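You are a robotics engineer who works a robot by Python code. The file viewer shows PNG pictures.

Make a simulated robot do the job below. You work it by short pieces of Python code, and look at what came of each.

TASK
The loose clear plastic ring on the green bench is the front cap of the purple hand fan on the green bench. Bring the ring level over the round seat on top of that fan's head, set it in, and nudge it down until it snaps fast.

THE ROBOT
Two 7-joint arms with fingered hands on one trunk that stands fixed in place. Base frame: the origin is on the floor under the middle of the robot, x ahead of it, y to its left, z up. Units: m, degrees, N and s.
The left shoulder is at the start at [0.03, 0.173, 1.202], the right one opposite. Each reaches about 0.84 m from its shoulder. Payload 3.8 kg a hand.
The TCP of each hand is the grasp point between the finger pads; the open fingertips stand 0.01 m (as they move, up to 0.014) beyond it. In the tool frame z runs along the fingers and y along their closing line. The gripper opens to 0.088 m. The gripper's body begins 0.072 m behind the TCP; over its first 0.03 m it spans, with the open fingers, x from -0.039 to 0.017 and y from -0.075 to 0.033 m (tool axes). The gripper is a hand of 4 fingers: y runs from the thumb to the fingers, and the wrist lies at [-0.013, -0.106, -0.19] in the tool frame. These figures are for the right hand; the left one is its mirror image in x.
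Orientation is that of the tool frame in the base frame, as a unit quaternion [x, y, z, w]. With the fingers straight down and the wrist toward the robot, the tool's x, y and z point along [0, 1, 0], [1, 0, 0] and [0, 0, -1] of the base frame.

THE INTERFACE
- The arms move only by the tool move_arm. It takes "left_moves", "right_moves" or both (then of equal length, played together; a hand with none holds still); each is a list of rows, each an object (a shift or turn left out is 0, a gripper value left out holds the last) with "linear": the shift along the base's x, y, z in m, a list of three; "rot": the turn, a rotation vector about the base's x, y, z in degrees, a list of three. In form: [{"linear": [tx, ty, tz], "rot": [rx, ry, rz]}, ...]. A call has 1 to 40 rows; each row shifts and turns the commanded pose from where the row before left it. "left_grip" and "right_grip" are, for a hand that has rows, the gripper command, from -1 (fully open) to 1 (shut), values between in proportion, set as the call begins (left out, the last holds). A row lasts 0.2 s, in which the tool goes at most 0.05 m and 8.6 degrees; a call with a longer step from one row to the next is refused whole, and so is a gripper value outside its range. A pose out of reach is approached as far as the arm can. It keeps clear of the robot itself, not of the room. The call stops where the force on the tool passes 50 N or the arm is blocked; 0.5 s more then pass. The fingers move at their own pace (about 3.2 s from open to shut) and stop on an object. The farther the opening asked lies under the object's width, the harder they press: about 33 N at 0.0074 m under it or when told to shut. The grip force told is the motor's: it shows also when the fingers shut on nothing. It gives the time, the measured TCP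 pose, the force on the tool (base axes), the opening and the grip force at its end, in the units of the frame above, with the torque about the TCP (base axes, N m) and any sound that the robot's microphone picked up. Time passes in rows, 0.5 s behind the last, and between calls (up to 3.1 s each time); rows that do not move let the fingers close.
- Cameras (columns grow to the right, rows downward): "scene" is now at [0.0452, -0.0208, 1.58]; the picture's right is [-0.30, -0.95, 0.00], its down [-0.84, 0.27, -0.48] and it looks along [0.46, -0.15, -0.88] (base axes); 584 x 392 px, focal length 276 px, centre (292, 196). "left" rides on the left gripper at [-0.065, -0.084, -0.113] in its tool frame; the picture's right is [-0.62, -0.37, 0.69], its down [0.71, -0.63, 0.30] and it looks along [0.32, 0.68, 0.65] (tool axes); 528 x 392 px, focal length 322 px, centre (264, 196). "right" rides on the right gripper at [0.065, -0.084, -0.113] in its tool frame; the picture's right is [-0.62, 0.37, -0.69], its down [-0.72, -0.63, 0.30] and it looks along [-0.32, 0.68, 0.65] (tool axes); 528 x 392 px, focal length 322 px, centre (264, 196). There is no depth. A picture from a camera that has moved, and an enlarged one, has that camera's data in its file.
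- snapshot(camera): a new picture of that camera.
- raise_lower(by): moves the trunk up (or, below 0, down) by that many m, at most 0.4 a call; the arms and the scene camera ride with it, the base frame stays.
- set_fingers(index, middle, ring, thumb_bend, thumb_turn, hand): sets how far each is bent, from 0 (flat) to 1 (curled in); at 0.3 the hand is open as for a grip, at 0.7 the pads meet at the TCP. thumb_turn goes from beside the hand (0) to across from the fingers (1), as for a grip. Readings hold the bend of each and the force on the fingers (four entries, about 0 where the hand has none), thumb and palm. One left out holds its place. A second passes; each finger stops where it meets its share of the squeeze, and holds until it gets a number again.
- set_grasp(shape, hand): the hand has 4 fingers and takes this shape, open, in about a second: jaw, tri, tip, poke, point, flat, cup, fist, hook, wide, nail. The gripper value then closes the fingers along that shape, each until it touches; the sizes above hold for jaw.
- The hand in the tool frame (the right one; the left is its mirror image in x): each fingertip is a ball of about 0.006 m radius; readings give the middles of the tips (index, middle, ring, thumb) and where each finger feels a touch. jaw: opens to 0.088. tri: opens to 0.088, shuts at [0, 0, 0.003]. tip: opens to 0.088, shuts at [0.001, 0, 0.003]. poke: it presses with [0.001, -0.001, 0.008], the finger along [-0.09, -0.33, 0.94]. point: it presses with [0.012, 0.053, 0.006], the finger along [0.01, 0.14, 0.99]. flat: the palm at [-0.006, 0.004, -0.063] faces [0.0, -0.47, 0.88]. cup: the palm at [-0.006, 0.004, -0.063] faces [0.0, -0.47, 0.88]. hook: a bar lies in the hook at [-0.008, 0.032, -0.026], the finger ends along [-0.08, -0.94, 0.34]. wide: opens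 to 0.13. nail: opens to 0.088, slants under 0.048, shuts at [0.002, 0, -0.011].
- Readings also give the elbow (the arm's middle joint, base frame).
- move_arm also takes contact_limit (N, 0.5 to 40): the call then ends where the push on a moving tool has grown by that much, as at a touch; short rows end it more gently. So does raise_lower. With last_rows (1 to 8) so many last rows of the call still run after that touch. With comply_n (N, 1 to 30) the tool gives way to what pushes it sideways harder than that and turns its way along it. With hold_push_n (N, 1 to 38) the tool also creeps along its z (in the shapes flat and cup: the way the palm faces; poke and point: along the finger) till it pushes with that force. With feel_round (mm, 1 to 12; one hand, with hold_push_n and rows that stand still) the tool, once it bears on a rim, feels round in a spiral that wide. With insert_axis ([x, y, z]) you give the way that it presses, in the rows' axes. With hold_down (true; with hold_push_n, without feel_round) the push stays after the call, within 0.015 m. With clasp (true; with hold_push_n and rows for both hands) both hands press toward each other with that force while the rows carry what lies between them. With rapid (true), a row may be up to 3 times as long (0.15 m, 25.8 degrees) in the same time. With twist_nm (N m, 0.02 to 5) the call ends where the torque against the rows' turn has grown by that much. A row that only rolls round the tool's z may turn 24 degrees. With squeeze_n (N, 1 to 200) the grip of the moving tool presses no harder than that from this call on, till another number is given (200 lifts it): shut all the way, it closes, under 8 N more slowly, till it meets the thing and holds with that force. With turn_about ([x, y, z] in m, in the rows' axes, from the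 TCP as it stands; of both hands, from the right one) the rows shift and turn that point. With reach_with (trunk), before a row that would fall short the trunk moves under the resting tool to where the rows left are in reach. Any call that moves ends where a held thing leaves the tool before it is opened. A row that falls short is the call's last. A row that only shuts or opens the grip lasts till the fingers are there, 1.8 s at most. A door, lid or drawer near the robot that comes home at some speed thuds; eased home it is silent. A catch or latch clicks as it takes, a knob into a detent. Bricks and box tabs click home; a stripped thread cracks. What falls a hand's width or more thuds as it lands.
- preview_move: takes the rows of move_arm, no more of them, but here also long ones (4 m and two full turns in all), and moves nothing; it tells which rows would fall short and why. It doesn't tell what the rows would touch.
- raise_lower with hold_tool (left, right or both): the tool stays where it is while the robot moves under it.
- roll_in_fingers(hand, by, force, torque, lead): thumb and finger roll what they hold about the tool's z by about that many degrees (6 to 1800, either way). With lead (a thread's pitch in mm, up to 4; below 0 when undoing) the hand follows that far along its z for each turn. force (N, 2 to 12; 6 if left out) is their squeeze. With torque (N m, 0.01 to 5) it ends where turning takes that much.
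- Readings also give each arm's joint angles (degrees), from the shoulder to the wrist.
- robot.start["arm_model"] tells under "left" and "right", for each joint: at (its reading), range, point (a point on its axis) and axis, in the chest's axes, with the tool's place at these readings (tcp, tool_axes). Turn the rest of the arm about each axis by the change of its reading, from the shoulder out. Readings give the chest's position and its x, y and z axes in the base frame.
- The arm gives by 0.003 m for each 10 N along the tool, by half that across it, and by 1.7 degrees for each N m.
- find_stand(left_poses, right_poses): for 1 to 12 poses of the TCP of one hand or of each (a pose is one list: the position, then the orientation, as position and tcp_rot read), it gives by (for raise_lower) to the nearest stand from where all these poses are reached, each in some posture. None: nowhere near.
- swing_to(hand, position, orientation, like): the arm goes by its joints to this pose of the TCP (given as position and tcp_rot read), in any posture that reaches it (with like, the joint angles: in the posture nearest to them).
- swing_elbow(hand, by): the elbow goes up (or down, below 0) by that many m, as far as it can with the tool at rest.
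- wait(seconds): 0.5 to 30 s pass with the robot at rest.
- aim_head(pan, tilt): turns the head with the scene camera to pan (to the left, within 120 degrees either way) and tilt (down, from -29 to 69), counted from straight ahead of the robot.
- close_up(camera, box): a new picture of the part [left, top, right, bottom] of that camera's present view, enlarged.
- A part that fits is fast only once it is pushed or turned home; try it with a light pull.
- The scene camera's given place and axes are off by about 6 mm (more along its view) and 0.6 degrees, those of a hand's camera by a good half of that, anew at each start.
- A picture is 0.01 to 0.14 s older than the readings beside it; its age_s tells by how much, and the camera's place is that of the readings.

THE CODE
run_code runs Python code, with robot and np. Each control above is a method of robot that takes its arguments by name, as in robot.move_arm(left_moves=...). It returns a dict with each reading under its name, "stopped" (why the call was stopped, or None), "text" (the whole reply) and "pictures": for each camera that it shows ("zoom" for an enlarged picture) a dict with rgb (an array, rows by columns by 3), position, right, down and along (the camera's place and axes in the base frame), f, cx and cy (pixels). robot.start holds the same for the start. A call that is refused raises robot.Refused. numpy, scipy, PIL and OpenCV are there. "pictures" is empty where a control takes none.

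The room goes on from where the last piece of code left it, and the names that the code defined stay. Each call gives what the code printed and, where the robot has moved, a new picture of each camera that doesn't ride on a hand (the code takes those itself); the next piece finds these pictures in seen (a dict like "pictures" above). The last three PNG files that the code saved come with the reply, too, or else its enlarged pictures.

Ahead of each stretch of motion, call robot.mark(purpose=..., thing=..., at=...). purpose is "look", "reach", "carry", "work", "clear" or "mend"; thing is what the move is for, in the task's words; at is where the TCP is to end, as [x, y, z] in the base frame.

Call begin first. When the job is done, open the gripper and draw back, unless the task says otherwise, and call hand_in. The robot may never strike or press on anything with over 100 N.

Request:
begin()

```text
The code runs in /workdir/runs/start0.
time_s: 0.0
left_position: [0.5894, 0.0255, 1.1033]
left_tcp_rot: [0.707, 0.707, 0.001, 0.0]
left_force: [0.0, 0.4, -0.4]
left_ft_torque: [0.01, -0.03, -0.03]
left_width: 0.0877
left_grip_force: 0.0
left_shape: jaw
left_bend: [0.3, 0.3, 0.3, 0.3, 0.97]
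left_finger forces: [0.1, 0.0, 0.0, 0.0, 0.0, 0.1]
left_fingertips: [[-0.0048, 0.0497, 0.002], [0.0087, 0.0501, 0.0029], [0.0234, 0.0505, -0.0001], [0.0, -0.05, 0.0012]]
left_joint angles: [-11.6, 42.0, 11.1, 92.1, 107.1, -35.5, -110.4]
left_elbow: [0.2634, 0.1933, 1.4245]
right_position: [0.3297, -0.3514, 1.0402]
right_tcp_rot: [0.708, 0.706, -0.001, 0.0]
right_force: [-0.5, 0.3, 0.3]
right_ft_torque: [0.03, 0.01, -0.02]
right_width: 0.0877
right_grip_force: 0.0
right_shape: jaw
right_bend: [0.3, 0.3, 0.3, 0.3, 0.97]
right_finger forces: [0.0, 0.0, 0.0, 0.0, 0.0, 0.0]
right_fingertips: [[0.005, 0.0497, 0.0023], [-0.0083, 0.0496, 0.0028], [-0.0233, 0.0495, 0.0], [-0.0002, -0.0504, 0.0005]]
right_joint angles: [83.6, 6.3, 44.1, 141.4, -48.1, -8.9, 2.1]
right_elbow: [0.0621, -0.3353, 1.4807]
trunk travel left (down, up): [-0.209, 0.381]
chest position: [0.0002, -0.0002, 1.2024]
chest axes: [[1.0, -0.0002, -0.0002], [0.0002, 1.0, 0.0001], [0.0002, -0.0001, 1.0]]
head pan, tilt: [-17.7, 61.2]
at 0 s; pictures: scene
```

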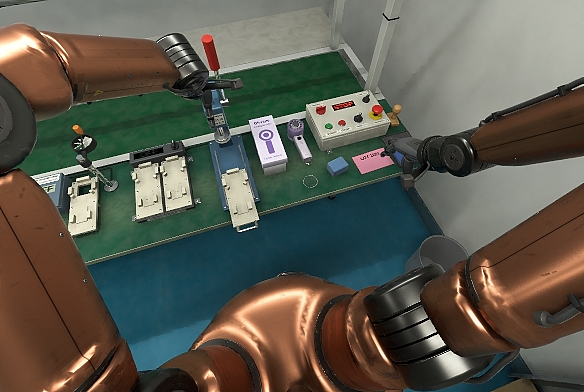

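```python
import numpy as np, json
from PIL import Image
print(robot.start.keys())
p=robot.start['pictures']['scene']
print({k:v for k,v in p.items() if k!='rgb'})
print(robot.start['arm_model'])
z=robot.close_up(camera='scene',box=[270,105,360,200])
print(z['text'])
Z=z['pictures']['zoom']; print({k:v for k,v in Z.items() if k!='rgb'}, Z['rgb'].shape)
Image.fromarray(Z['rgb']).save('z0.png')
r=robot.snapshot(camera='right'); R0=r['pictures']['right']; Image.fromarray(R0['rgb']).save('r0.png')
l=robot.snapshot(camera='left'); L0=l['pictures']['left']; Image.fromarray(L0['rgb']).save('l0.png')
print({k:v for k,v in R0.items() if k!='rgb'});print({k:v for k,v in L0.items() if k!='rgb'})
```

```text
dict_keys(['stopped', 'text', 'time_s', 'left_position', 'left_tcp_rot', 'left_force', 'left_ft_torque', 'left_width', 'left_grip_force', 'left_shape', 'left_bend', 'left_finger forces', 'left_fingertips', 'left_joint angles', 'left_elbow', 'right_position', 'right_tcp_rot', 'right_force', 'right_ft_torque', 'right_width', 'right_grip_force', 'right_shape', 'right_bend', 'right_finger forces', 'right_fingertips', 'right_joint angles', 'right_elbow', 'trunk travel left (down, up)', 'chest position', 'chest axes', 'head pan, tilt', 'pictures', 'arm_model'])
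{'position': array([ 0.0452, -0.0208,  1.58  ]), 'right': array([-0.3039, -0.9527,  0.    ]), 'down': array([-0.8352,  0.2664, -0.4811]), 'along': array([ 0.4583, -0.1462, -0.8767]), 'f': 276.0, 'cx': 292.0, 'cy': 196.0, 'age_s': 0.079}
{'left': {'at': [-11.56, 41.97, 11.11, 92.1, 107.09, -35.48, -110.42], 'range': [[-129.0, 129.0], [-84.0, 118.0], [-147.0, 147.0], [2.0, 147.0], [-164.0, 164.0], [-115.0, 115.0], [-172.0, 172.0]], 'point': [[0.0297, 0.1193, -0.1483], [0.0297, 0.1735, 0.0003], [0.0931, 0.186, 0.0723], [0.2649, 0.196, 0.2225], [0.351, 0.1481, 0.198], [0.483, 0.038, 0.0911], [0.5251, 0.0379, 0.0352]], 'axis': [[-0.0002, 0.343, 0.9394], [0.2005, 0.9203, -0.336], [-0.6549, -0.1291, -0.7446], [0.3372, 0.8319, -0.4408], [-0.6519, 0.5441, 0.5282], [-0.7483, -0.3489, -0.5642], [-0.6021, 0.0002, 0.7984]], 'slides': [False, False, False, False, False, False, False], 'tcp': [0.5889, 0.0253, -0.0987], 'tool_axes': [[0.0002, 1.0, -0.0001], [1.0, -0.0002, 0.0003], [0.0003, -0.0002, -1.0]]}, 'right': {'at': [83.61, 6.34, 44.1, 141.42, -48.05, -8.86, 2.09], 'range': [[-129.0, 129.0], [-84.0, 118.0], [-147.0, 147.0], [2.0, 147.0], [-164.0, 164.0], [-115.0, 115.0], [-172.0, 172.0]], 'point': [[0.0297, -0.1191, -0.1483], [0.0297, -0.1733, 0.0003], [0.0309, -0.2163, 0.0869], [0.061, -0.3365, 0.2788], [0.1275, -0.3627, 0.2066], [0.2229, -0.3639, 0.0281], [0.265, -0.364, -0.0278]], 'axis': [[0.0002, 0.3428, -0.9394], [0.9938, 0.1045, 0.0384], [0.0121, -0.4439, 0.896], [0.6366, 0.6944, 0.3354], [0.4714, -0.0062, -0.8819], [-0.0284, 0.9994, -0.0222], [0.6016, -0.0006, -0.7988]], 'slides': [False, False, False, False, False, False, False], 'tcp': [0.3288, -0.3514, -0.1617], 'tool_axes': [[0.0007, 1.0, -0.0002], [1.0, -0.0007, -0.0003], [-0.0003, -0.0002, -1.0]]}}
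4.13 times; it has an f, cx and cy of its own
{'position': array([ 0.0452, -0.0208,  1.58  ]), 'right': array([-0.3039, -0.9527,  0.    ]), 'down': array([-0.8352,  0.2664, -0.4811]), 'along': array([ 0.4583, -0.1462, -0.8767]), 'f': 1138.7, 'cx': 197.1, 'cy': 375.5, 'age_s': 0.079} (392, 584, 3)
{'position': array([ 0.2467, -0.2856,  1.153 ]), 'right': array([ 0.371 , -0.6206,  0.6908]), 'down': array([-0.6301, -0.7148, -0.3036]), 'along': array([ 0.6822, -0.3226, -0.6561]), 'f': 321.8, 'cx': 264.0, 'cy': 196.0, 'age_s': 0.094}
{'position': array([ 0.5064, -0.0408,  1.2163]), 'right': array([-0.3677, -0.6196, -0.6934]), 'down': array([-0.629 ,  0.7149, -0.3052]), 'along': array([ 0.685 ,  0.3239, -0.6527]), 'f': 321.8, 'cx': 264.0, 'cy': 196.0, 'age_s': 0.097}
at 0 s; pictures: z0.png, r0.png, l0.png
```

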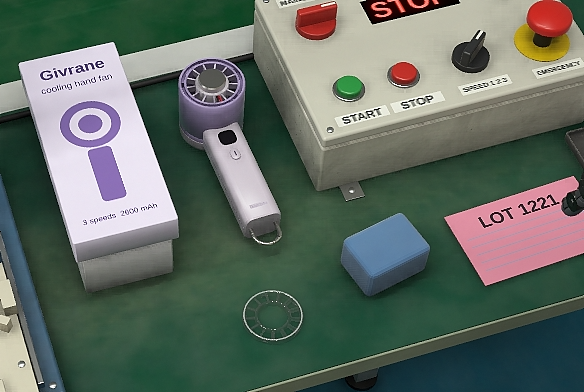

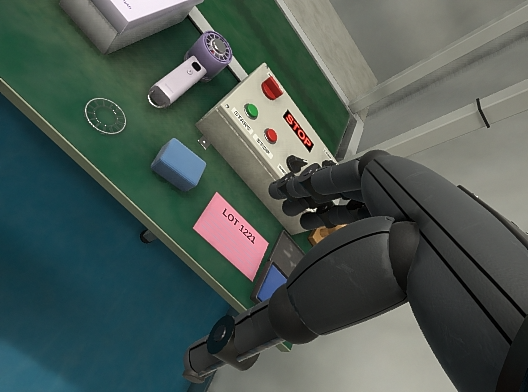

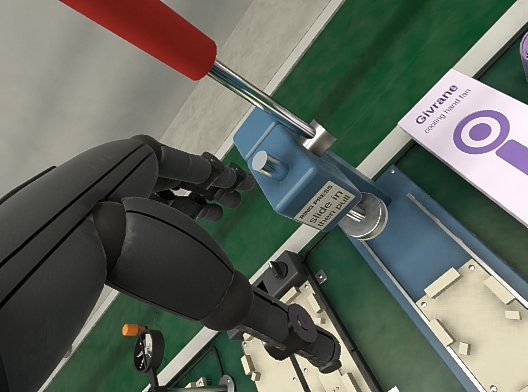

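```python
def cu(cam,box,name=None):
    z=robot.close_up(camera=cam,box=box); Z=z['pictures']['zoom']
    print(cam,box,z['text'],{k:v for k,v in Z.items() if k in('f','cx','cy')},Z['rgb'].shape)
    if name: Image.fromarray(Z['rgb']).resize((Z['rgb'].shape[1]*2,Z['rgb'].shape[0]*2),Image.BICUBIC).save(name)
    return Z
S_ring=cu('scene',[290,168,332,196],'a.png')
S_fan=cu('scene',[274,113,319,143],'b.png')
```

```text
scene [290, 168, 332, 196] 13.90 times; it has an f, cx and cy of its own {'f': 3837.1, 'cx': 27.8, 'cy': 390.7} (392, 584, 3)
scene [274, 113, 319, 143] 12.98 times; it has an f, cx and cy of its own {'f': 3581.3, 'cx': 233.6, 'cy': 1078.5} (392, 584, 3)
at 0 s; pictures: a.png, b.png
```

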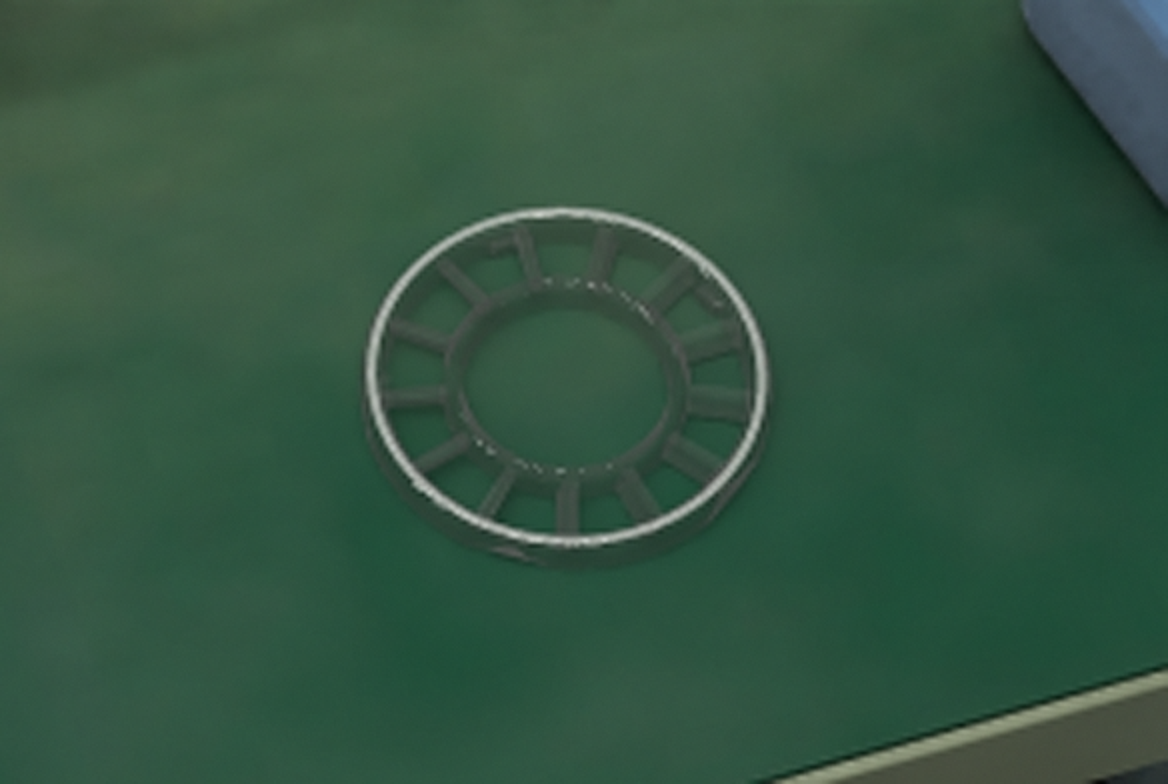

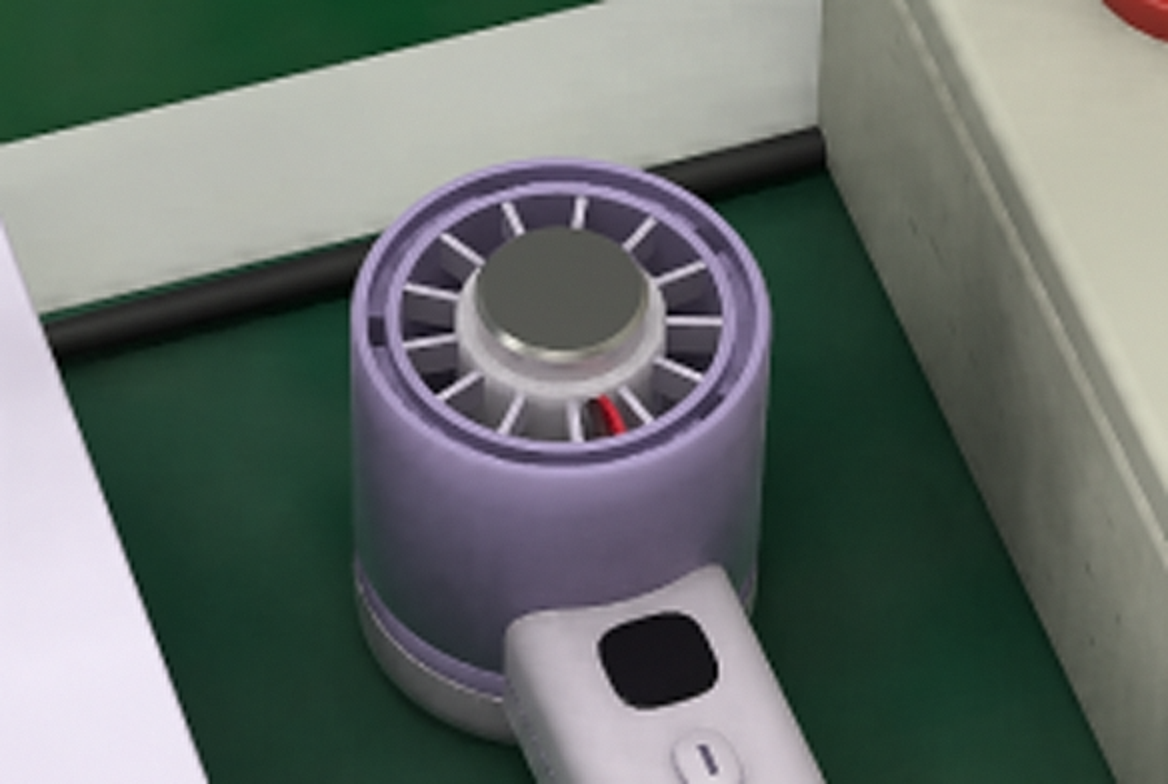

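```python
R_ring=cu('right',[70,89,142,143],'c.png')
R_fan=cu('right',[174,25,250,82],'d.png')
```

```text
right [70, 89, 142, 143] 7.26 times; it has an f, cx and cy of its own {'f': 2335.7, 'cx': 1411.0, 'cy': 776.7} (392, 528, 3)
right [174, 25, 250, 82] 6.88 times; it has an f, cx and cy of its own {'f': 2212.7, 'cx': 621.6, 'cy': 1176.0} (392, 528, 3)
at 0 s; pictures: c.png, d.png
```

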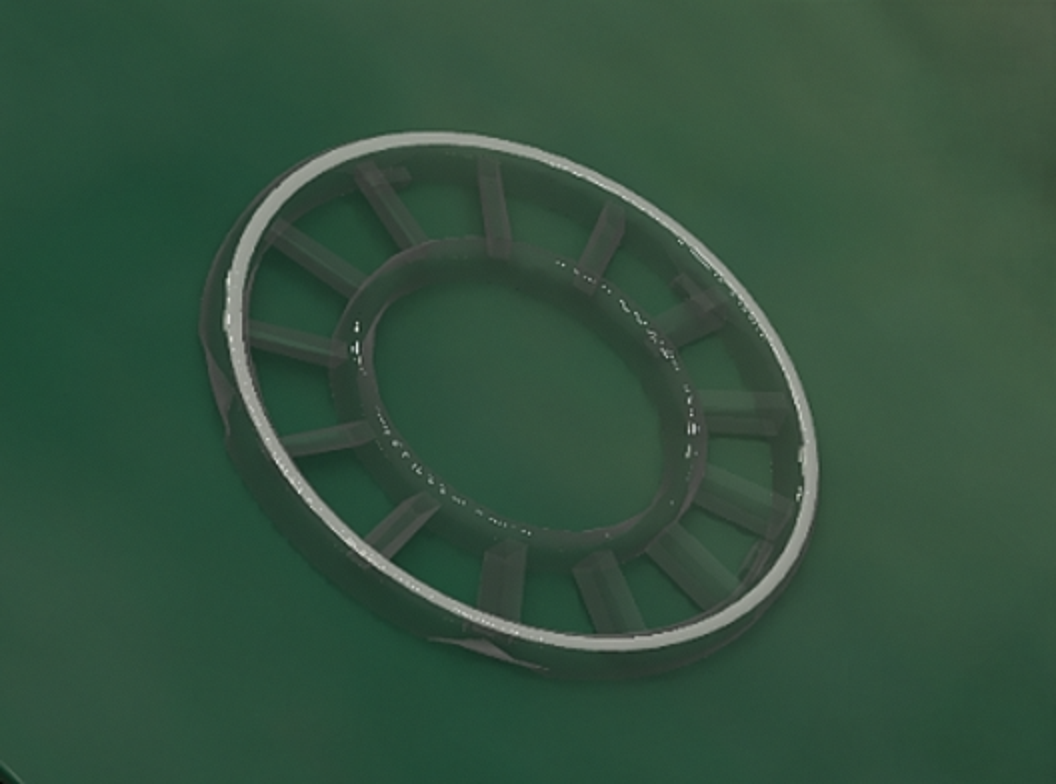

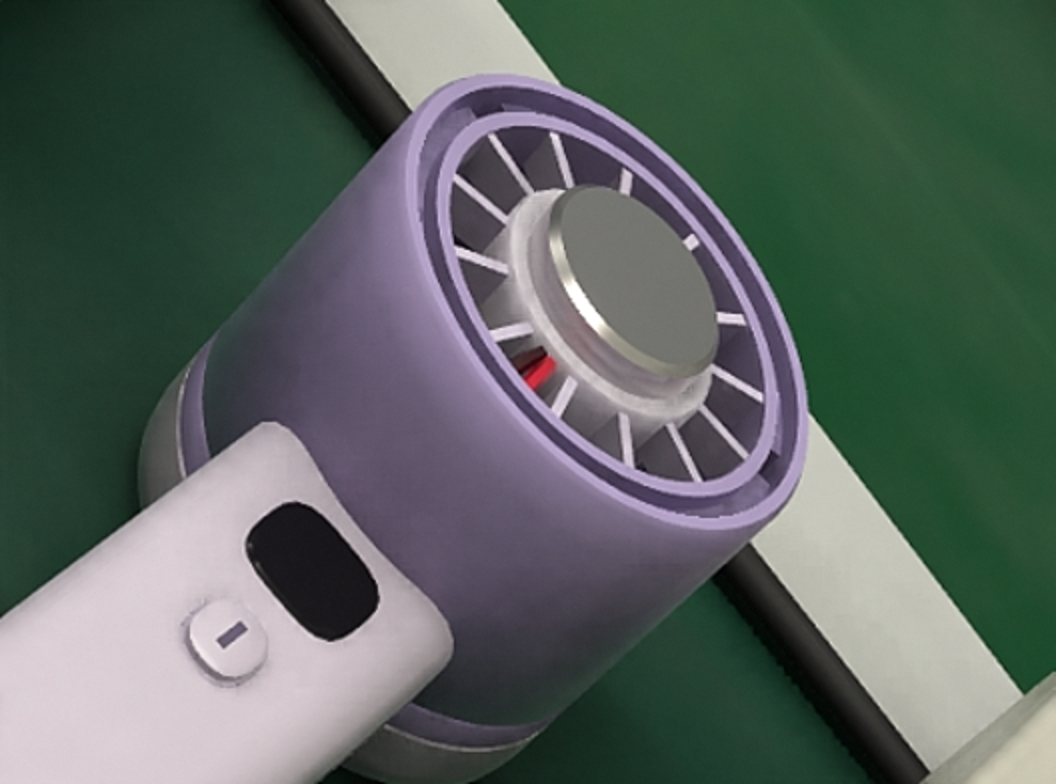

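```python
import cv2
from scipy.optimize import least_squares
from scipy.spatial.transform import Rotation as Rot
def ray(P,u,v):
    u=np.asarray(u,float);v=np.asarray(v,float)
    d=P['along']+((u-P['cx'])/P['f'])[...,None]*P['right']+((v-P['cy'])/P['f'])[...,None]*P['down']
    return d/np.linalg.norm(d,axis=-1,keepdims=True)
def onz(P,u,v,z):
    d=ray(P,u,v); t=(z-P['position'][2])/d[...,2]
    return P['position']+t[...,None]*d
def proj(P,X):
    X=np.asarray(X)-P['position']
    w=X@P['along']
    return np.stack([P['cx']+P['f']*(X@P['right'])/w,P['cy']+P['f']*(X@P['down'])/w],-1)
def tri(obs):
    A=np.zeros((3,3));b=np.zeros(3)
    for P,u,v in obs:
        d=ray(P,u,v);M=np.eye(3)-np.outer(d,d);A+=M;b+=M@P['position']
    X=np.linalg.solve(A,b)
    return X,[np.linalg.norm(np.cross(X-P['position'],ray(P,u,v))) for P,u,v in obs]
def fitc(xy):
    A=np.c_[2*xy,np.ones(len(xy))];s=np.linalg.lstsq(A,(xy**2).sum(1),rcond=None)[0]
    r=np.sqrt(s[2]+s[0]**2+s[1]**2)
    return s[:2],r,np.std(np.linalg.norm(xy-s[:2],axis=1)-r)
def rimpix(P,th=125):
    g=P['rgb'].astype(float).min(2)
    m=(g>th).astype(np.uint8)
    n,lab,st,_=cv2.connectedComponentsWithStats(m)
    k=1+np.argmax(st[1:,2]*st[1:,3])
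    v,u=np.nonzero(lab==k);return u+.5,v+.5
for P in(S_ring,R_ring):
    u,v=rimpix(P,115)
    for z in(0.76,0.78,0.8,0.82,0.84,0.86):
        print(z,len(u),fitc(onz(P,u,v,z)[:,:2]))
print(tri([(S_fan,562/2,287/2),(R_fan,640/2,275/2)]))
print(tri([(S_ring,566/2,377/2),(R_ring,522/2,390/2)]))
```

```text
0.76 2429 (array([ 0.5098908, -0.2363703]), np.float64(0.024383500001553083), np.float64(0.0003599392127019841))
0.78 2429 (array([ 0.49855688, -0.23111249]), np.float64(0.023788780489314352), np.float64(0.0003511602075141306))
0.8 2429 (array([ 0.48722296, -0.22585468]), np.float64(0.02319406097708511), np.float64(0.0003423812023262784))
0.82 2429 (array([ 0.47588904, -0.22059686]), np.float64(0.02259934146485382), np.float64(0.00033360219713842305))
0.84 2429 (array([ 0.46455512, -0.21533905]), np.float64(0.022004621952611807), np.float64(0.00032482319195056993))
0.86 2429 (array([ 0.45322119, -0.21008124]), np.float64(0.021409902440391555), np.float64(0.000316044186762717))
0.76 5132 (array([ 0.52788069, -0.21744742]), np.float64(0.025148128153775543), np.float64(0.00035008624777077584))
0.78 5132 (array([ 0.51357124, -0.22091575]), np.float64(0.023868325194300422), np.float64(0.0003322701537366386))
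0.8 5132 (array([ 0.49926179, -0.22438407]), np.float64(0.022588522234813765), np.float64(0.00031445405970250307))
0.82 5132 (array([ 0.48495234, -0.2278524 ]), np.float64(0.02130871927533482), np.float64(0.0002966379656683671))
0.84 5132 (array([ 0.47064289, -0.23132072]), np.float64(0.020028916315858142), np.float64(0.00027882187163423035))
0.86 5132 (array([ 0.45633344, -0.23478904]), np.float64(0.018749113356371604), np.float64(0.0002610057776000948))
(array([ 0.68660905, -0.23894719,  0.86413721]), [np.float64(0.0006059552806519367), np.float64(0.0006059552806518953)])
(array([ 0.48609925, -0.2248374 ,  0.80998333]), [np.float64(0.004397594387315154), np.float64(0.004397594387315083)])
at 0 s; pictures: none, as the robot has not moved
```

```python
def topview(P,c,z,half=0.032,n=640,gain=1.0):
    # image: up=+x, left=+y
    a=np.linspace(half,-half,n)
    X=np.zeros((n,n,3));X[...,0]=c[0]+a[:,None];X[...,1]=c[1]+a[None,:];X[...,2]=z
    uv=proj(P,X)-.5
    im=cv2.remap(P['rgb'],uv[...,0].astype(np.float32),uv[...,1].astype(np.float32),cv2.INTER_CUBIC)
    return np.clip(im.astype(float)*gain,0,255).astype(np.uint8)
t1=topview(S_ring,[0.48722,-0.22585],0.8,gain=2);t2=topview(R_ring,[0.49926,-0.22438],0.8,gain=2)
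t3=topview(S_fan,[0.6866,-0.239],0.858);t4=topview(R_fan,[0.6866,-0.239],0.858)
Image.fromarray(np.vstack([np.hstack([t1,t2]),np.hstack([t3,t4])])).save('t.png')
S_w=cu('scene',[240,90,400,197],'e.png')
R_w=cu('right',[50,0,370,238],'f.png')
```

```text
scene [240, 90, 400, 197] 3.65 times; it has an f, cx and cy of its own {'f': 1007.2, 'cx': 189.8, 'cy': 387.6} (392, 584, 3)
right [50, 0, 370, 238] 1.65 times; it has an f, cx and cy of its own {'f': 529.9, 'cx': 352.9, 'cy': 322.8} (392, 528, 3)
at 0 s; pictures: t.png, e.png, f.png
```

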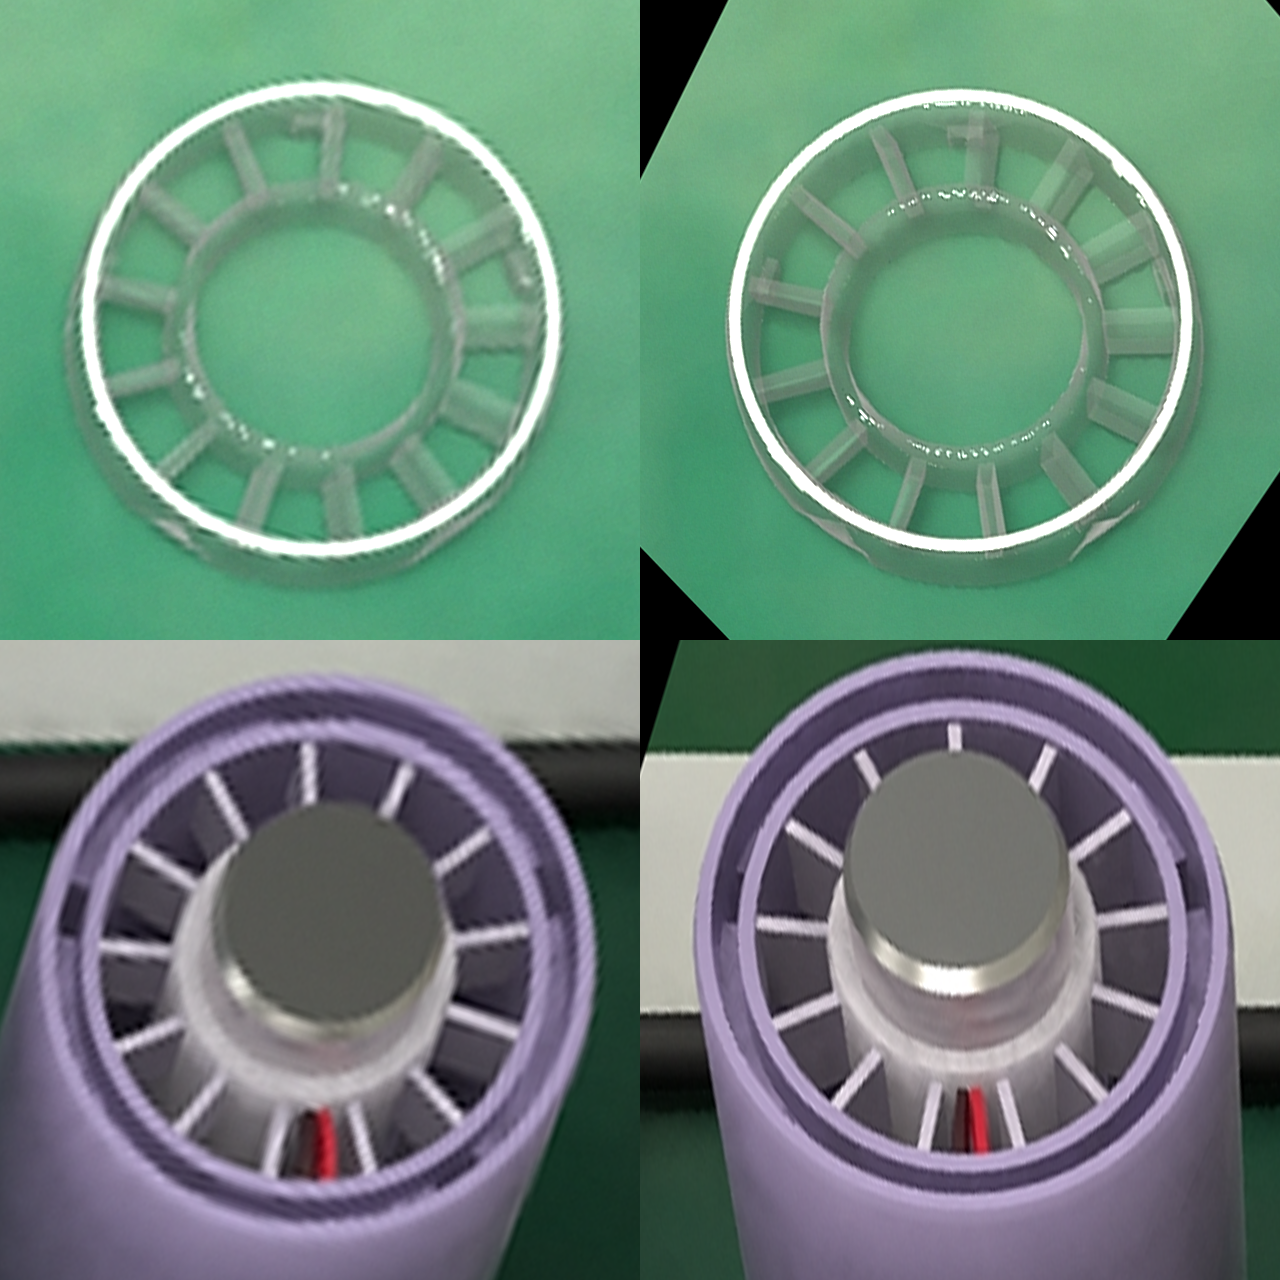

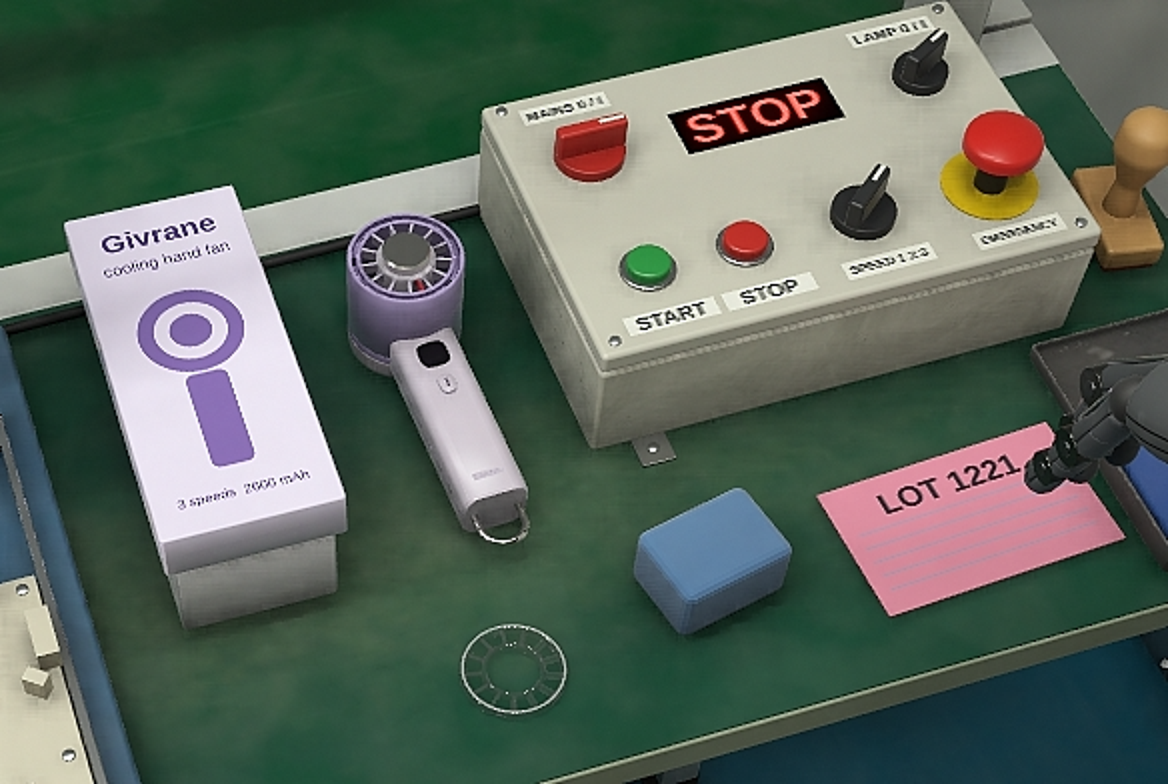

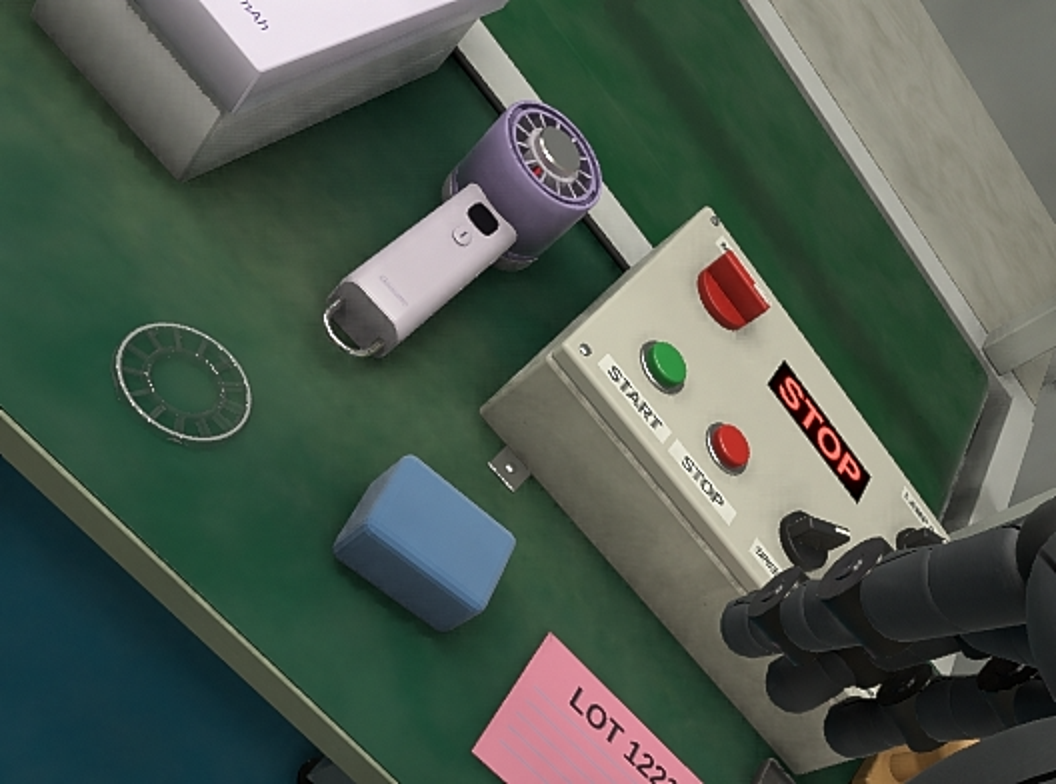

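```python
st=robot.start
def tips(s,h='right'):
    R=Rot.from_quat(s[h+'_tcp_rot']); return R.apply(np.array(s[h+'_fingertips']))+np.array(s[h+'_position'])
def draw(P,name,pts=(),balls=(),curves=(),k=2,gain=1.0):
    im=cv2.resize(np.clip(P['rgb']*gain,0,255).astype(np.uint8),None,fx=k,fy=k,interpolation=cv2.INTER_CUBIC)
    for X in balls:
        uv=proj(P,X)*k
        d=X-P['position'];d/=np.linalg.norm(d);a=np.cross(d,[0,0,1.]);a/=np.linalg.norm(a);b=np.cross(d,a)
        t=np.linspace(0,2*np.pi,60);c=X+0.006*(np.cos(t)[:,None]*a+np.sin(t)[:,None]*b)
        cv2.polylines(im,[np.round((proj(P,c)*k-.5)*16).astype(np.int32)],True,(255,255,0),1,cv2.LINE_AA,4)
    for X in pts:
        uv=proj(P,X)*k-.5; cv2.drawMarker(im,(int(round(uv[0])),int(round(uv[1]))),(255,0,0),cv2.MARKER_CROSS,10,1)
    for c,col in curves:
        cv2.polylines(im,[np.round((proj(P,c)*k-.5)*16).astype(np.int32)],True,col,1,cv2.LINE_AA,4)
    Image.fromarray(im).save(name);return im
T=tips(st)
R_t=cu('right',[110,160,410,392]);draw(R_t,'a.png',balls=T,gain=1.8)
uv=proj(p,T);print(uv, proj(p,tips(st,'left')))
S_t=cu('scene',[365,135,455,196]);draw(S_t,'b.png',balls=T,gain=1.8)
S_tl=cu('scene',[180,70,270,131]);_=draw(S_tl,'c.png',balls=tips(st,'left'),gain=1.8)
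```

```text
right [110, 160, 410, 392] 1.69 times; it has an f, cx and cy of its own {'f': 543.6, 'cx': 270.8, 'cy': 60.8} (392, 528, 3)
[[377.22225849 153.10940723]
 [382.10507989 151.95466649]
 [387.98302984 149.8008206 ]
 [398.96825783 185.60349363]] [[203.44236319  93.48717946]
 [198.07679116  94.82016018]
 [191.70877657  94.99817935]
 [208.04567819 122.34178587]]
scene [365, 135, 455, 196] 6.43 times; it has an f, cx and cy of its own {'f': 1773.4, 'cx': -466.3, 'cy': 392.0} (392, 584, 3)
scene [180, 70, 270, 131] 6.43 times; it has an f, cx and cy of its own {'f': 1773.4, 'cx': 722.6, 'cy': 809.7} (392, 584, 3)
at 0 s; pictures: a.png, b.png, c.png
```

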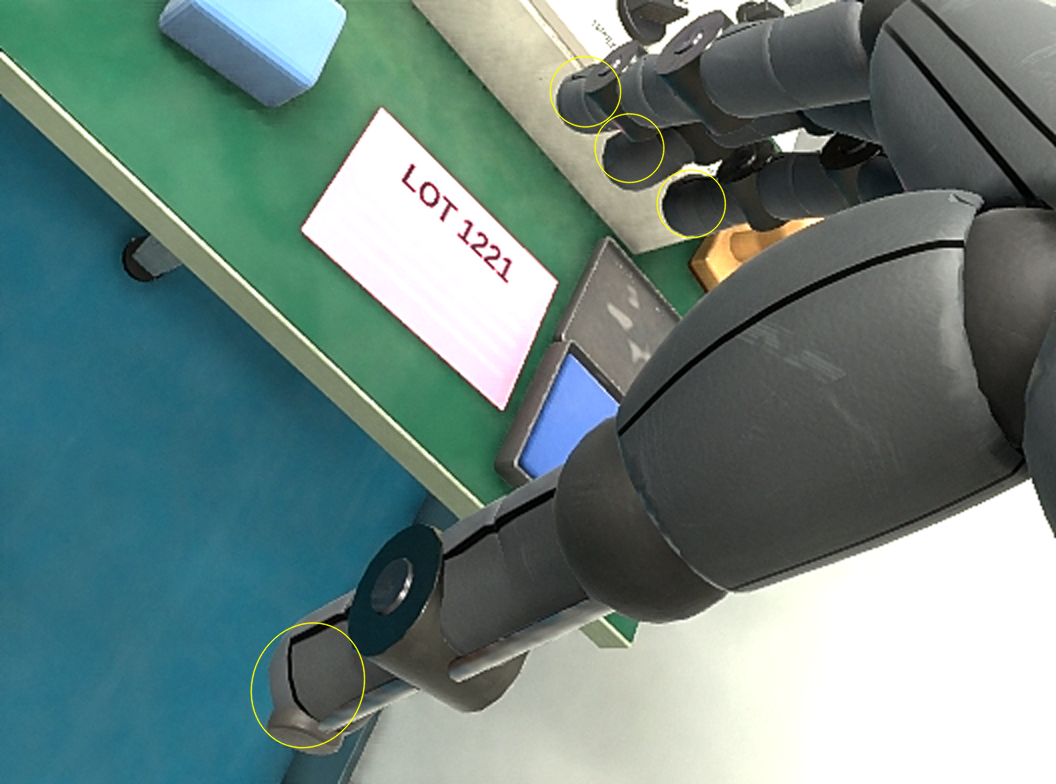

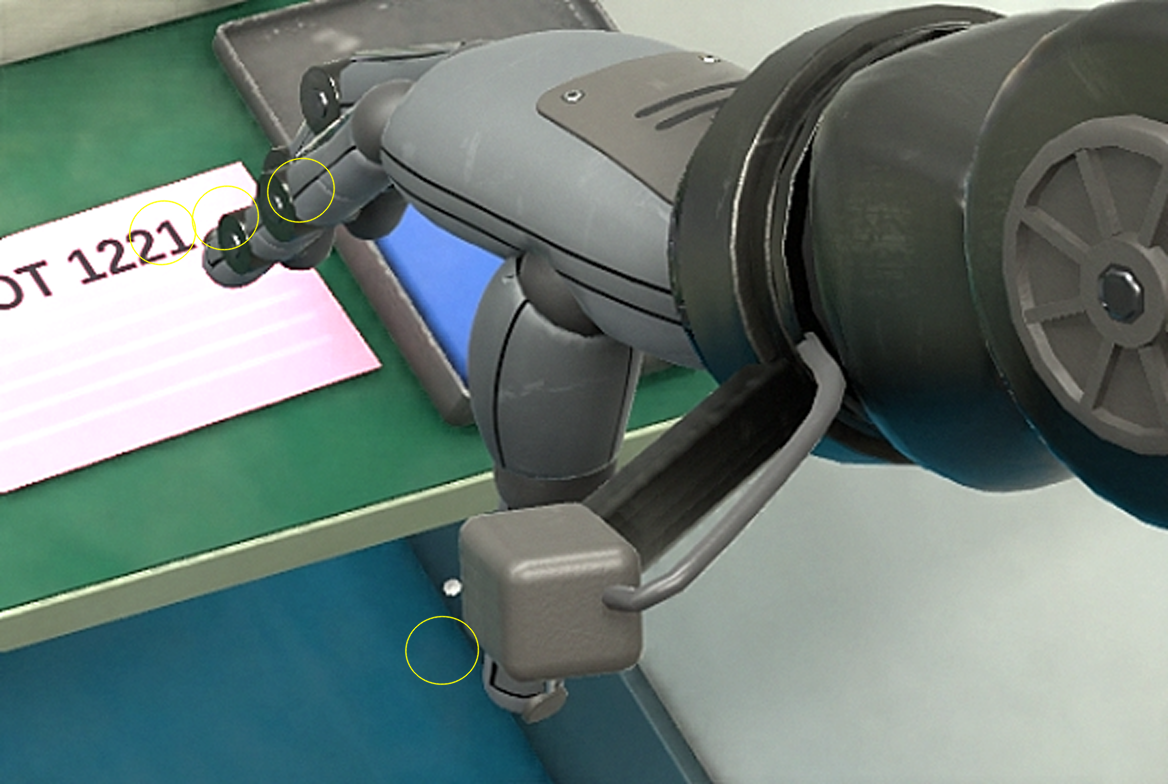

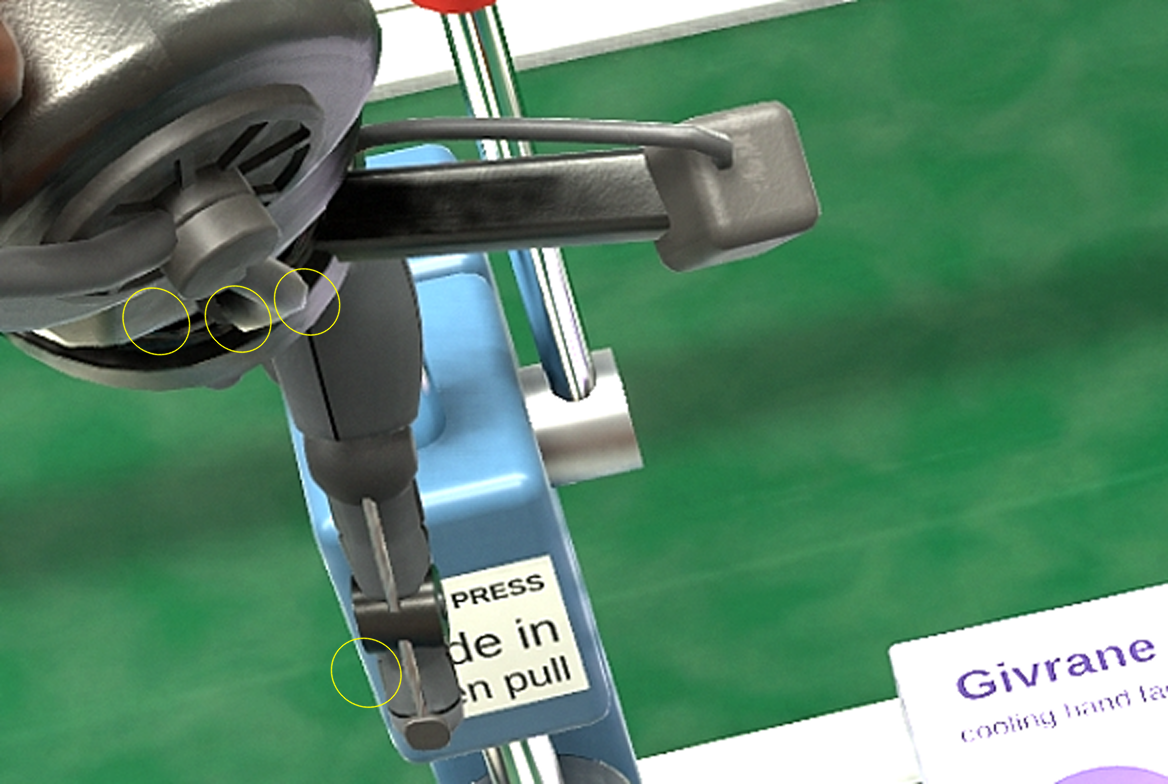

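```python
def corr(P,e):
    # e: rotvec(3, rad) and shift(3) in the camera's own axes
    B=np.stack([P['right'],P['down'],P['along']],1)
    U,_,Vt=np.linalg.svd(B);B=U@Vt
    B2=B@Rot.from_rotvec(e[:3]).as_matrix()
    Q=dict(P);Q['right'],Q['down'],Q['along']=B2.T;Q['position']=P['position']+B@e[3:6];return Q
pairs={'scrFL':((614,341),(585,350)),'scrBL':((502,110),(715,220)),'brk':((654,449),(509,469)),'card1':((817,495),(551,632)),'card2':((892,616),(472,750)),'green':((648,263),(667,364)),'red':((746,240),(732,447)),'lid':((345,500),(262,72)),'fanbtn':((447,382),(462,235))}
obs=[(k,S_w,np.array(a)/2,R_w,np.array(b)/2) for k,(a,b) in pairs.items()]
obs.append(('hub',S_fan,np.array([562,287])/2,R_fan,np.array([640,275])/2))
obs.append(('ring',S_ring,proj(S_ring,[0.48722296,-0.22585468,0.8]),R_ring,proj(R_ring,[0.49926179,-0.22438407,0.8])))
sT=np.array([(235,255),(302,237),(375,206),(520,680)])/2; rT=np.array([(588,101),(635,157),(696,206),(318,683)])/2
TL=tips(st,'left')
def res(x):
    es,er=x[:6],x[6:12];X=x[12:].reshape(-1,3);r=[]
    for (k,Ps,a,Pr,b),Xi in zip(obs,X):
        r+=list((proj(corr(Ps,es),Xi)-a)/Ps['f']/0.0007)+list((proj(corr(Pr,er),Xi)-b)/Pr['f']/0.0012)
    r+=list(((proj(corr(S_t,es),T)-sT)/S_t['f']/0.0015).ravel())
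    r+=list((proj(corr(S_tl,es),TL[3])-np.array([420,710])/2)/S_tl['f']/0.002)
    r+=list(((proj(corr(R_t,er),T)-rT)/R_t['f']/np.array([.004,.004,.004,.008])[:,None]).ravel())
    r+=list(es[:3]/0.0105)+list(es[3:]/[.006,.006,.01])+list(er[:3]/0.006)+list(er[3:]/[.0035,.0035,.005])
    r.append((X[3,2]-X[4,2])/0.0003);r.append((X[10,2]-X[4,2]-0.0045)/0.001)
    return np.array(r)
x0=np.r_[np.zeros(12),np.ravel([tri([(o[1],*o[2]),(o[3],*o[4])])[0] for o in obs])]
s=least_squares(res,x0);print(s.cost,np.round(s.fun,1))
es,er=s.x[:6],s.x[6:12];print(np.degrees(es[:3]),es[3:],np.degrees(er[:3]),er[3:])
C=np.linalg.inv(s.jac.T@s.jac);sd=np.sqrt(np.diag(C))
for o,X,d in zip(obs,s.x[12:].reshape(-1,3),sd[12:].reshape(-1,3)):print(o[0],X.round(4),d.round(4))
zr=s.x[-1]
for P,e in((S_ring,es),(R_ring,er)):
    u,v=rimpix(P,115);print(fitc(onz(corr(P,e),u,v,zr)[:,:2]))
cur=np.array(st['right_position'])
pv=robot.preview_move(right_moves=[{'linear':list(np.array([0.49,-0.23,0.87])-cur)},{'linear':[0,0,-0.06]},{'linear':[0,0,0.1]},{'linear':[0.2,-0.01,0]},{'linear':[0,0,-0.045]}])
print(pv['text'])
```

```text
8.207091609902095 [ 0.1 -0.3 -0.3  0.  -0.3  0.4  0.5  0.1 -0.1  0.3  0.3 -0.   0.5 -0.4
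 -0.5 -0.3 -0.6 -0.2  0.1  0.6 -0.1  0.1  0.1  0.   0.4 -0.4 -0.6 -0.1
  0.3 -1.4 -1.   0.3 -0.3  0.7  0.6 -0.1 -0.2  0.4  0.4 -0.   0.1  0.3
  0.1 -0.2 -0.   0.  -0.6  0.5  0.1  1.   0.7 -0.4 -0.1 -0.1  0.7 -0.5
 -0.2 -0.6 -0.3  0.7  0.4 -0.3  0.6 -1.6  0.4 -0.  -0.4  0.6 -0.3 -0.4
 -0.4 -0.2 -0.4 -0.6 -0.  -0.1]
[ 0.35133781 -0.94581856  0.22576169] [-0.00024154 -0.00235577  0.0059177 ] [-0.11201924 -0.12144081 -0.14787407] [-0.00069062 -0.00151004 -0.00294596]
scrFL [ 0.6315 -0.308   0.8448] [0.0037 0.0018 0.0038]
scrBL [ 0.791  -0.3071  0.8456] [0.0052 0.0022 0.0043]
brk [ 0.6142 -0.3288  0.7757] [0.0043 0.0022 0.005 ]
card1 [ 0.5626 -0.3945  0.7766] [0.0036 0.0025 0.0043]
card2 [ 0.4863 -0.3989  0.7767] [0.0029 0.0024 0.0043]
green [ 0.6688 -0.3389  0.8485] [0.0041 0.0021 0.0039]
red [ 0.6681 -0.3896  0.8485] [0.0044 0.0024 0.0041]
lid [ 0.5761 -0.159   0.8543] [0.0029 0.0013 0.0033]
fanbtn [ 0.6612 -0.2352  0.8079] [0.0039 0.0017 0.0041]
hub [ 0.7196 -0.2332  0.8418] [0.0043 0.0017 0.0039]
ring [ 0.5109 -0.2186  0.7811] [0.0029 0.0014 0.0042]
(array([ 0.51117443, -0.21861246]), np.float64(0.023731096751144647), np.float64(0.00034391398563905496))
(array([ 0.51068867, -0.21868515]), np.float64(0.02382020305163784), np.float64(0.0003337453592229612))
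every row is in reach
right fingertips at the last pose, as now bent (base frame): [[0.738, -0.235, 0.863], [0.739, -0.249, 0.862], [0.739, -0.263, 0.865], [0.639, -0.24, 0.864]]
at 0 s; pictures: scene
```

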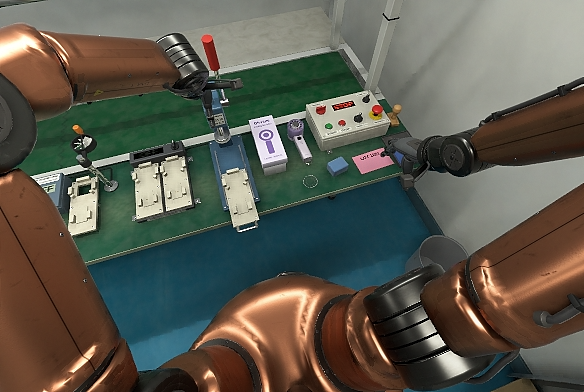

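```python
for yaw in (0,-12):
  for dx in (0,0.01,0.02):
    pv=robot.preview_move(right_moves=[{'linear':list(np.array([0.511,-0.2186,0.85])-cur),'rot':[0,0,yaw]},{'linear':[0,0,-0.06]},{'linear':[0,0,0.09]},{'linear':[0.209+dx,-0.0146,0]},{'linear':[0,0,-0.035]}])
    print(yaw,dx,pv['text'])
q=Rot.from_quat([.7071,.7071,0,0])
print(robot.find_stand(right_poses=[[0.511,-0.2186,0.79,*q.as_quat()],[0.72,-0.233,0.845,*q.as_quat()],[0.72,-0.233,0.88,*q.as_quat()]]))
am=st['arm_model']['right'];P_=np.array(am['point'])
print(np.linalg.norm(P_[3]-P_[1]),np.linalg.norm(P_[5]-P_[3]))
```

```text
0 0 every row is in reach
right fingertips at the last pose, as now bent (base frame): [[0.768, -0.228, 0.843], [0.769, -0.242, 0.842], [0.769, -0.256, 0.845], [0.669, -0.233, 0.844]]
0 0.01 every row is in reach
right fingertips at the last pose, as now bent (base frame): [[0.778, -0.228, 0.843], [0.779, -0.242, 0.842], [0.779, -0.256, 0.845], [0.679, -0.233, 0.844]]
0 0.02 right hand would fall short: row 5 (row 5: the arm is stretched; short by 0.021 m and 0.0 degrees; the last pose is in reach with the trunk moved by -0.05 m; with reach_with the robot looks for a place from which the rows are in reach)
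right fingertips at the last pose, as now bent (base frame): [[0.788, -0.228, 0.843], [0.789, -0.242, 0.842], [0.789, -0.256, 0.845], [0.689, -0.233, 0.844]]
-12 0 every row is in reach
right fingertips at the last pose, as now bent (base frame): [[0.768, -0.239, 0.843], [0.766, -0.253, 0.842], [0.763, -0.266, 0.845], [0.67, -0.223, 0.844]]
-12 0.01 every row is in reach
right fingertips at the last pose, as now bent (base frame): [[0.778, -0.239, 0.843], [0.776, -0.253, 0.842], [0.773, -0.266, 0.845], [0.68, -0.223, 0.844]]
-12 0.02 right hand would fall short: row 5 (row 5: the arm is stretched; short by 0.011 m and 0.0 degrees; the last pose is in reach with the trunk moved by -0.05 m; with reach_with the robot looks for a place from which the rows are in reach)
right fingertips at the last pose, as now bent (base frame): [[0.788, -0.239, 0.843], [0.786, -0.253, 0.842], [0.783, -0.266, 0.845], [0.69, -0.223, 0.844]]
{'stopped': None, 'text': 'by: -0.1', 'by': -0.1, 'pictures': {}}
0.324308772622635 0.2996879376951965
at 0 s; pictures: scene
```

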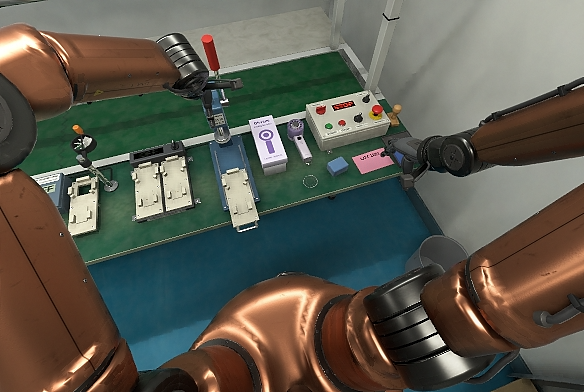

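```python
Sx=cu('scene',[170,25,290,150],'a.png')
Lx=cu('left',[130,0,430,260],'b.png')
print(tri([(corr(S_tl,es),590/2,415/2),(L0,318,138)]))
```

```text
scene [170, 25, 290, 150] 3.14 times; it has an f, cx and cy of its own {'f': 865.4, 'cx': 486.4, 'cy': 536.3} (392, 584, 3)
left [130, 0, 430, 260] 1.51 times; it has an f, cx and cy of its own {'f': 485.1, 'cx': 239.9, 'cy': 295.5} (392, 528, 3)
(array([ 0.72679252, -0.01506829,  0.99950837]), [np.float64(0.0028415420162116465), np.float64(0.0028415420162115684)])
at 0 s; pictures: a.png, b.png
```

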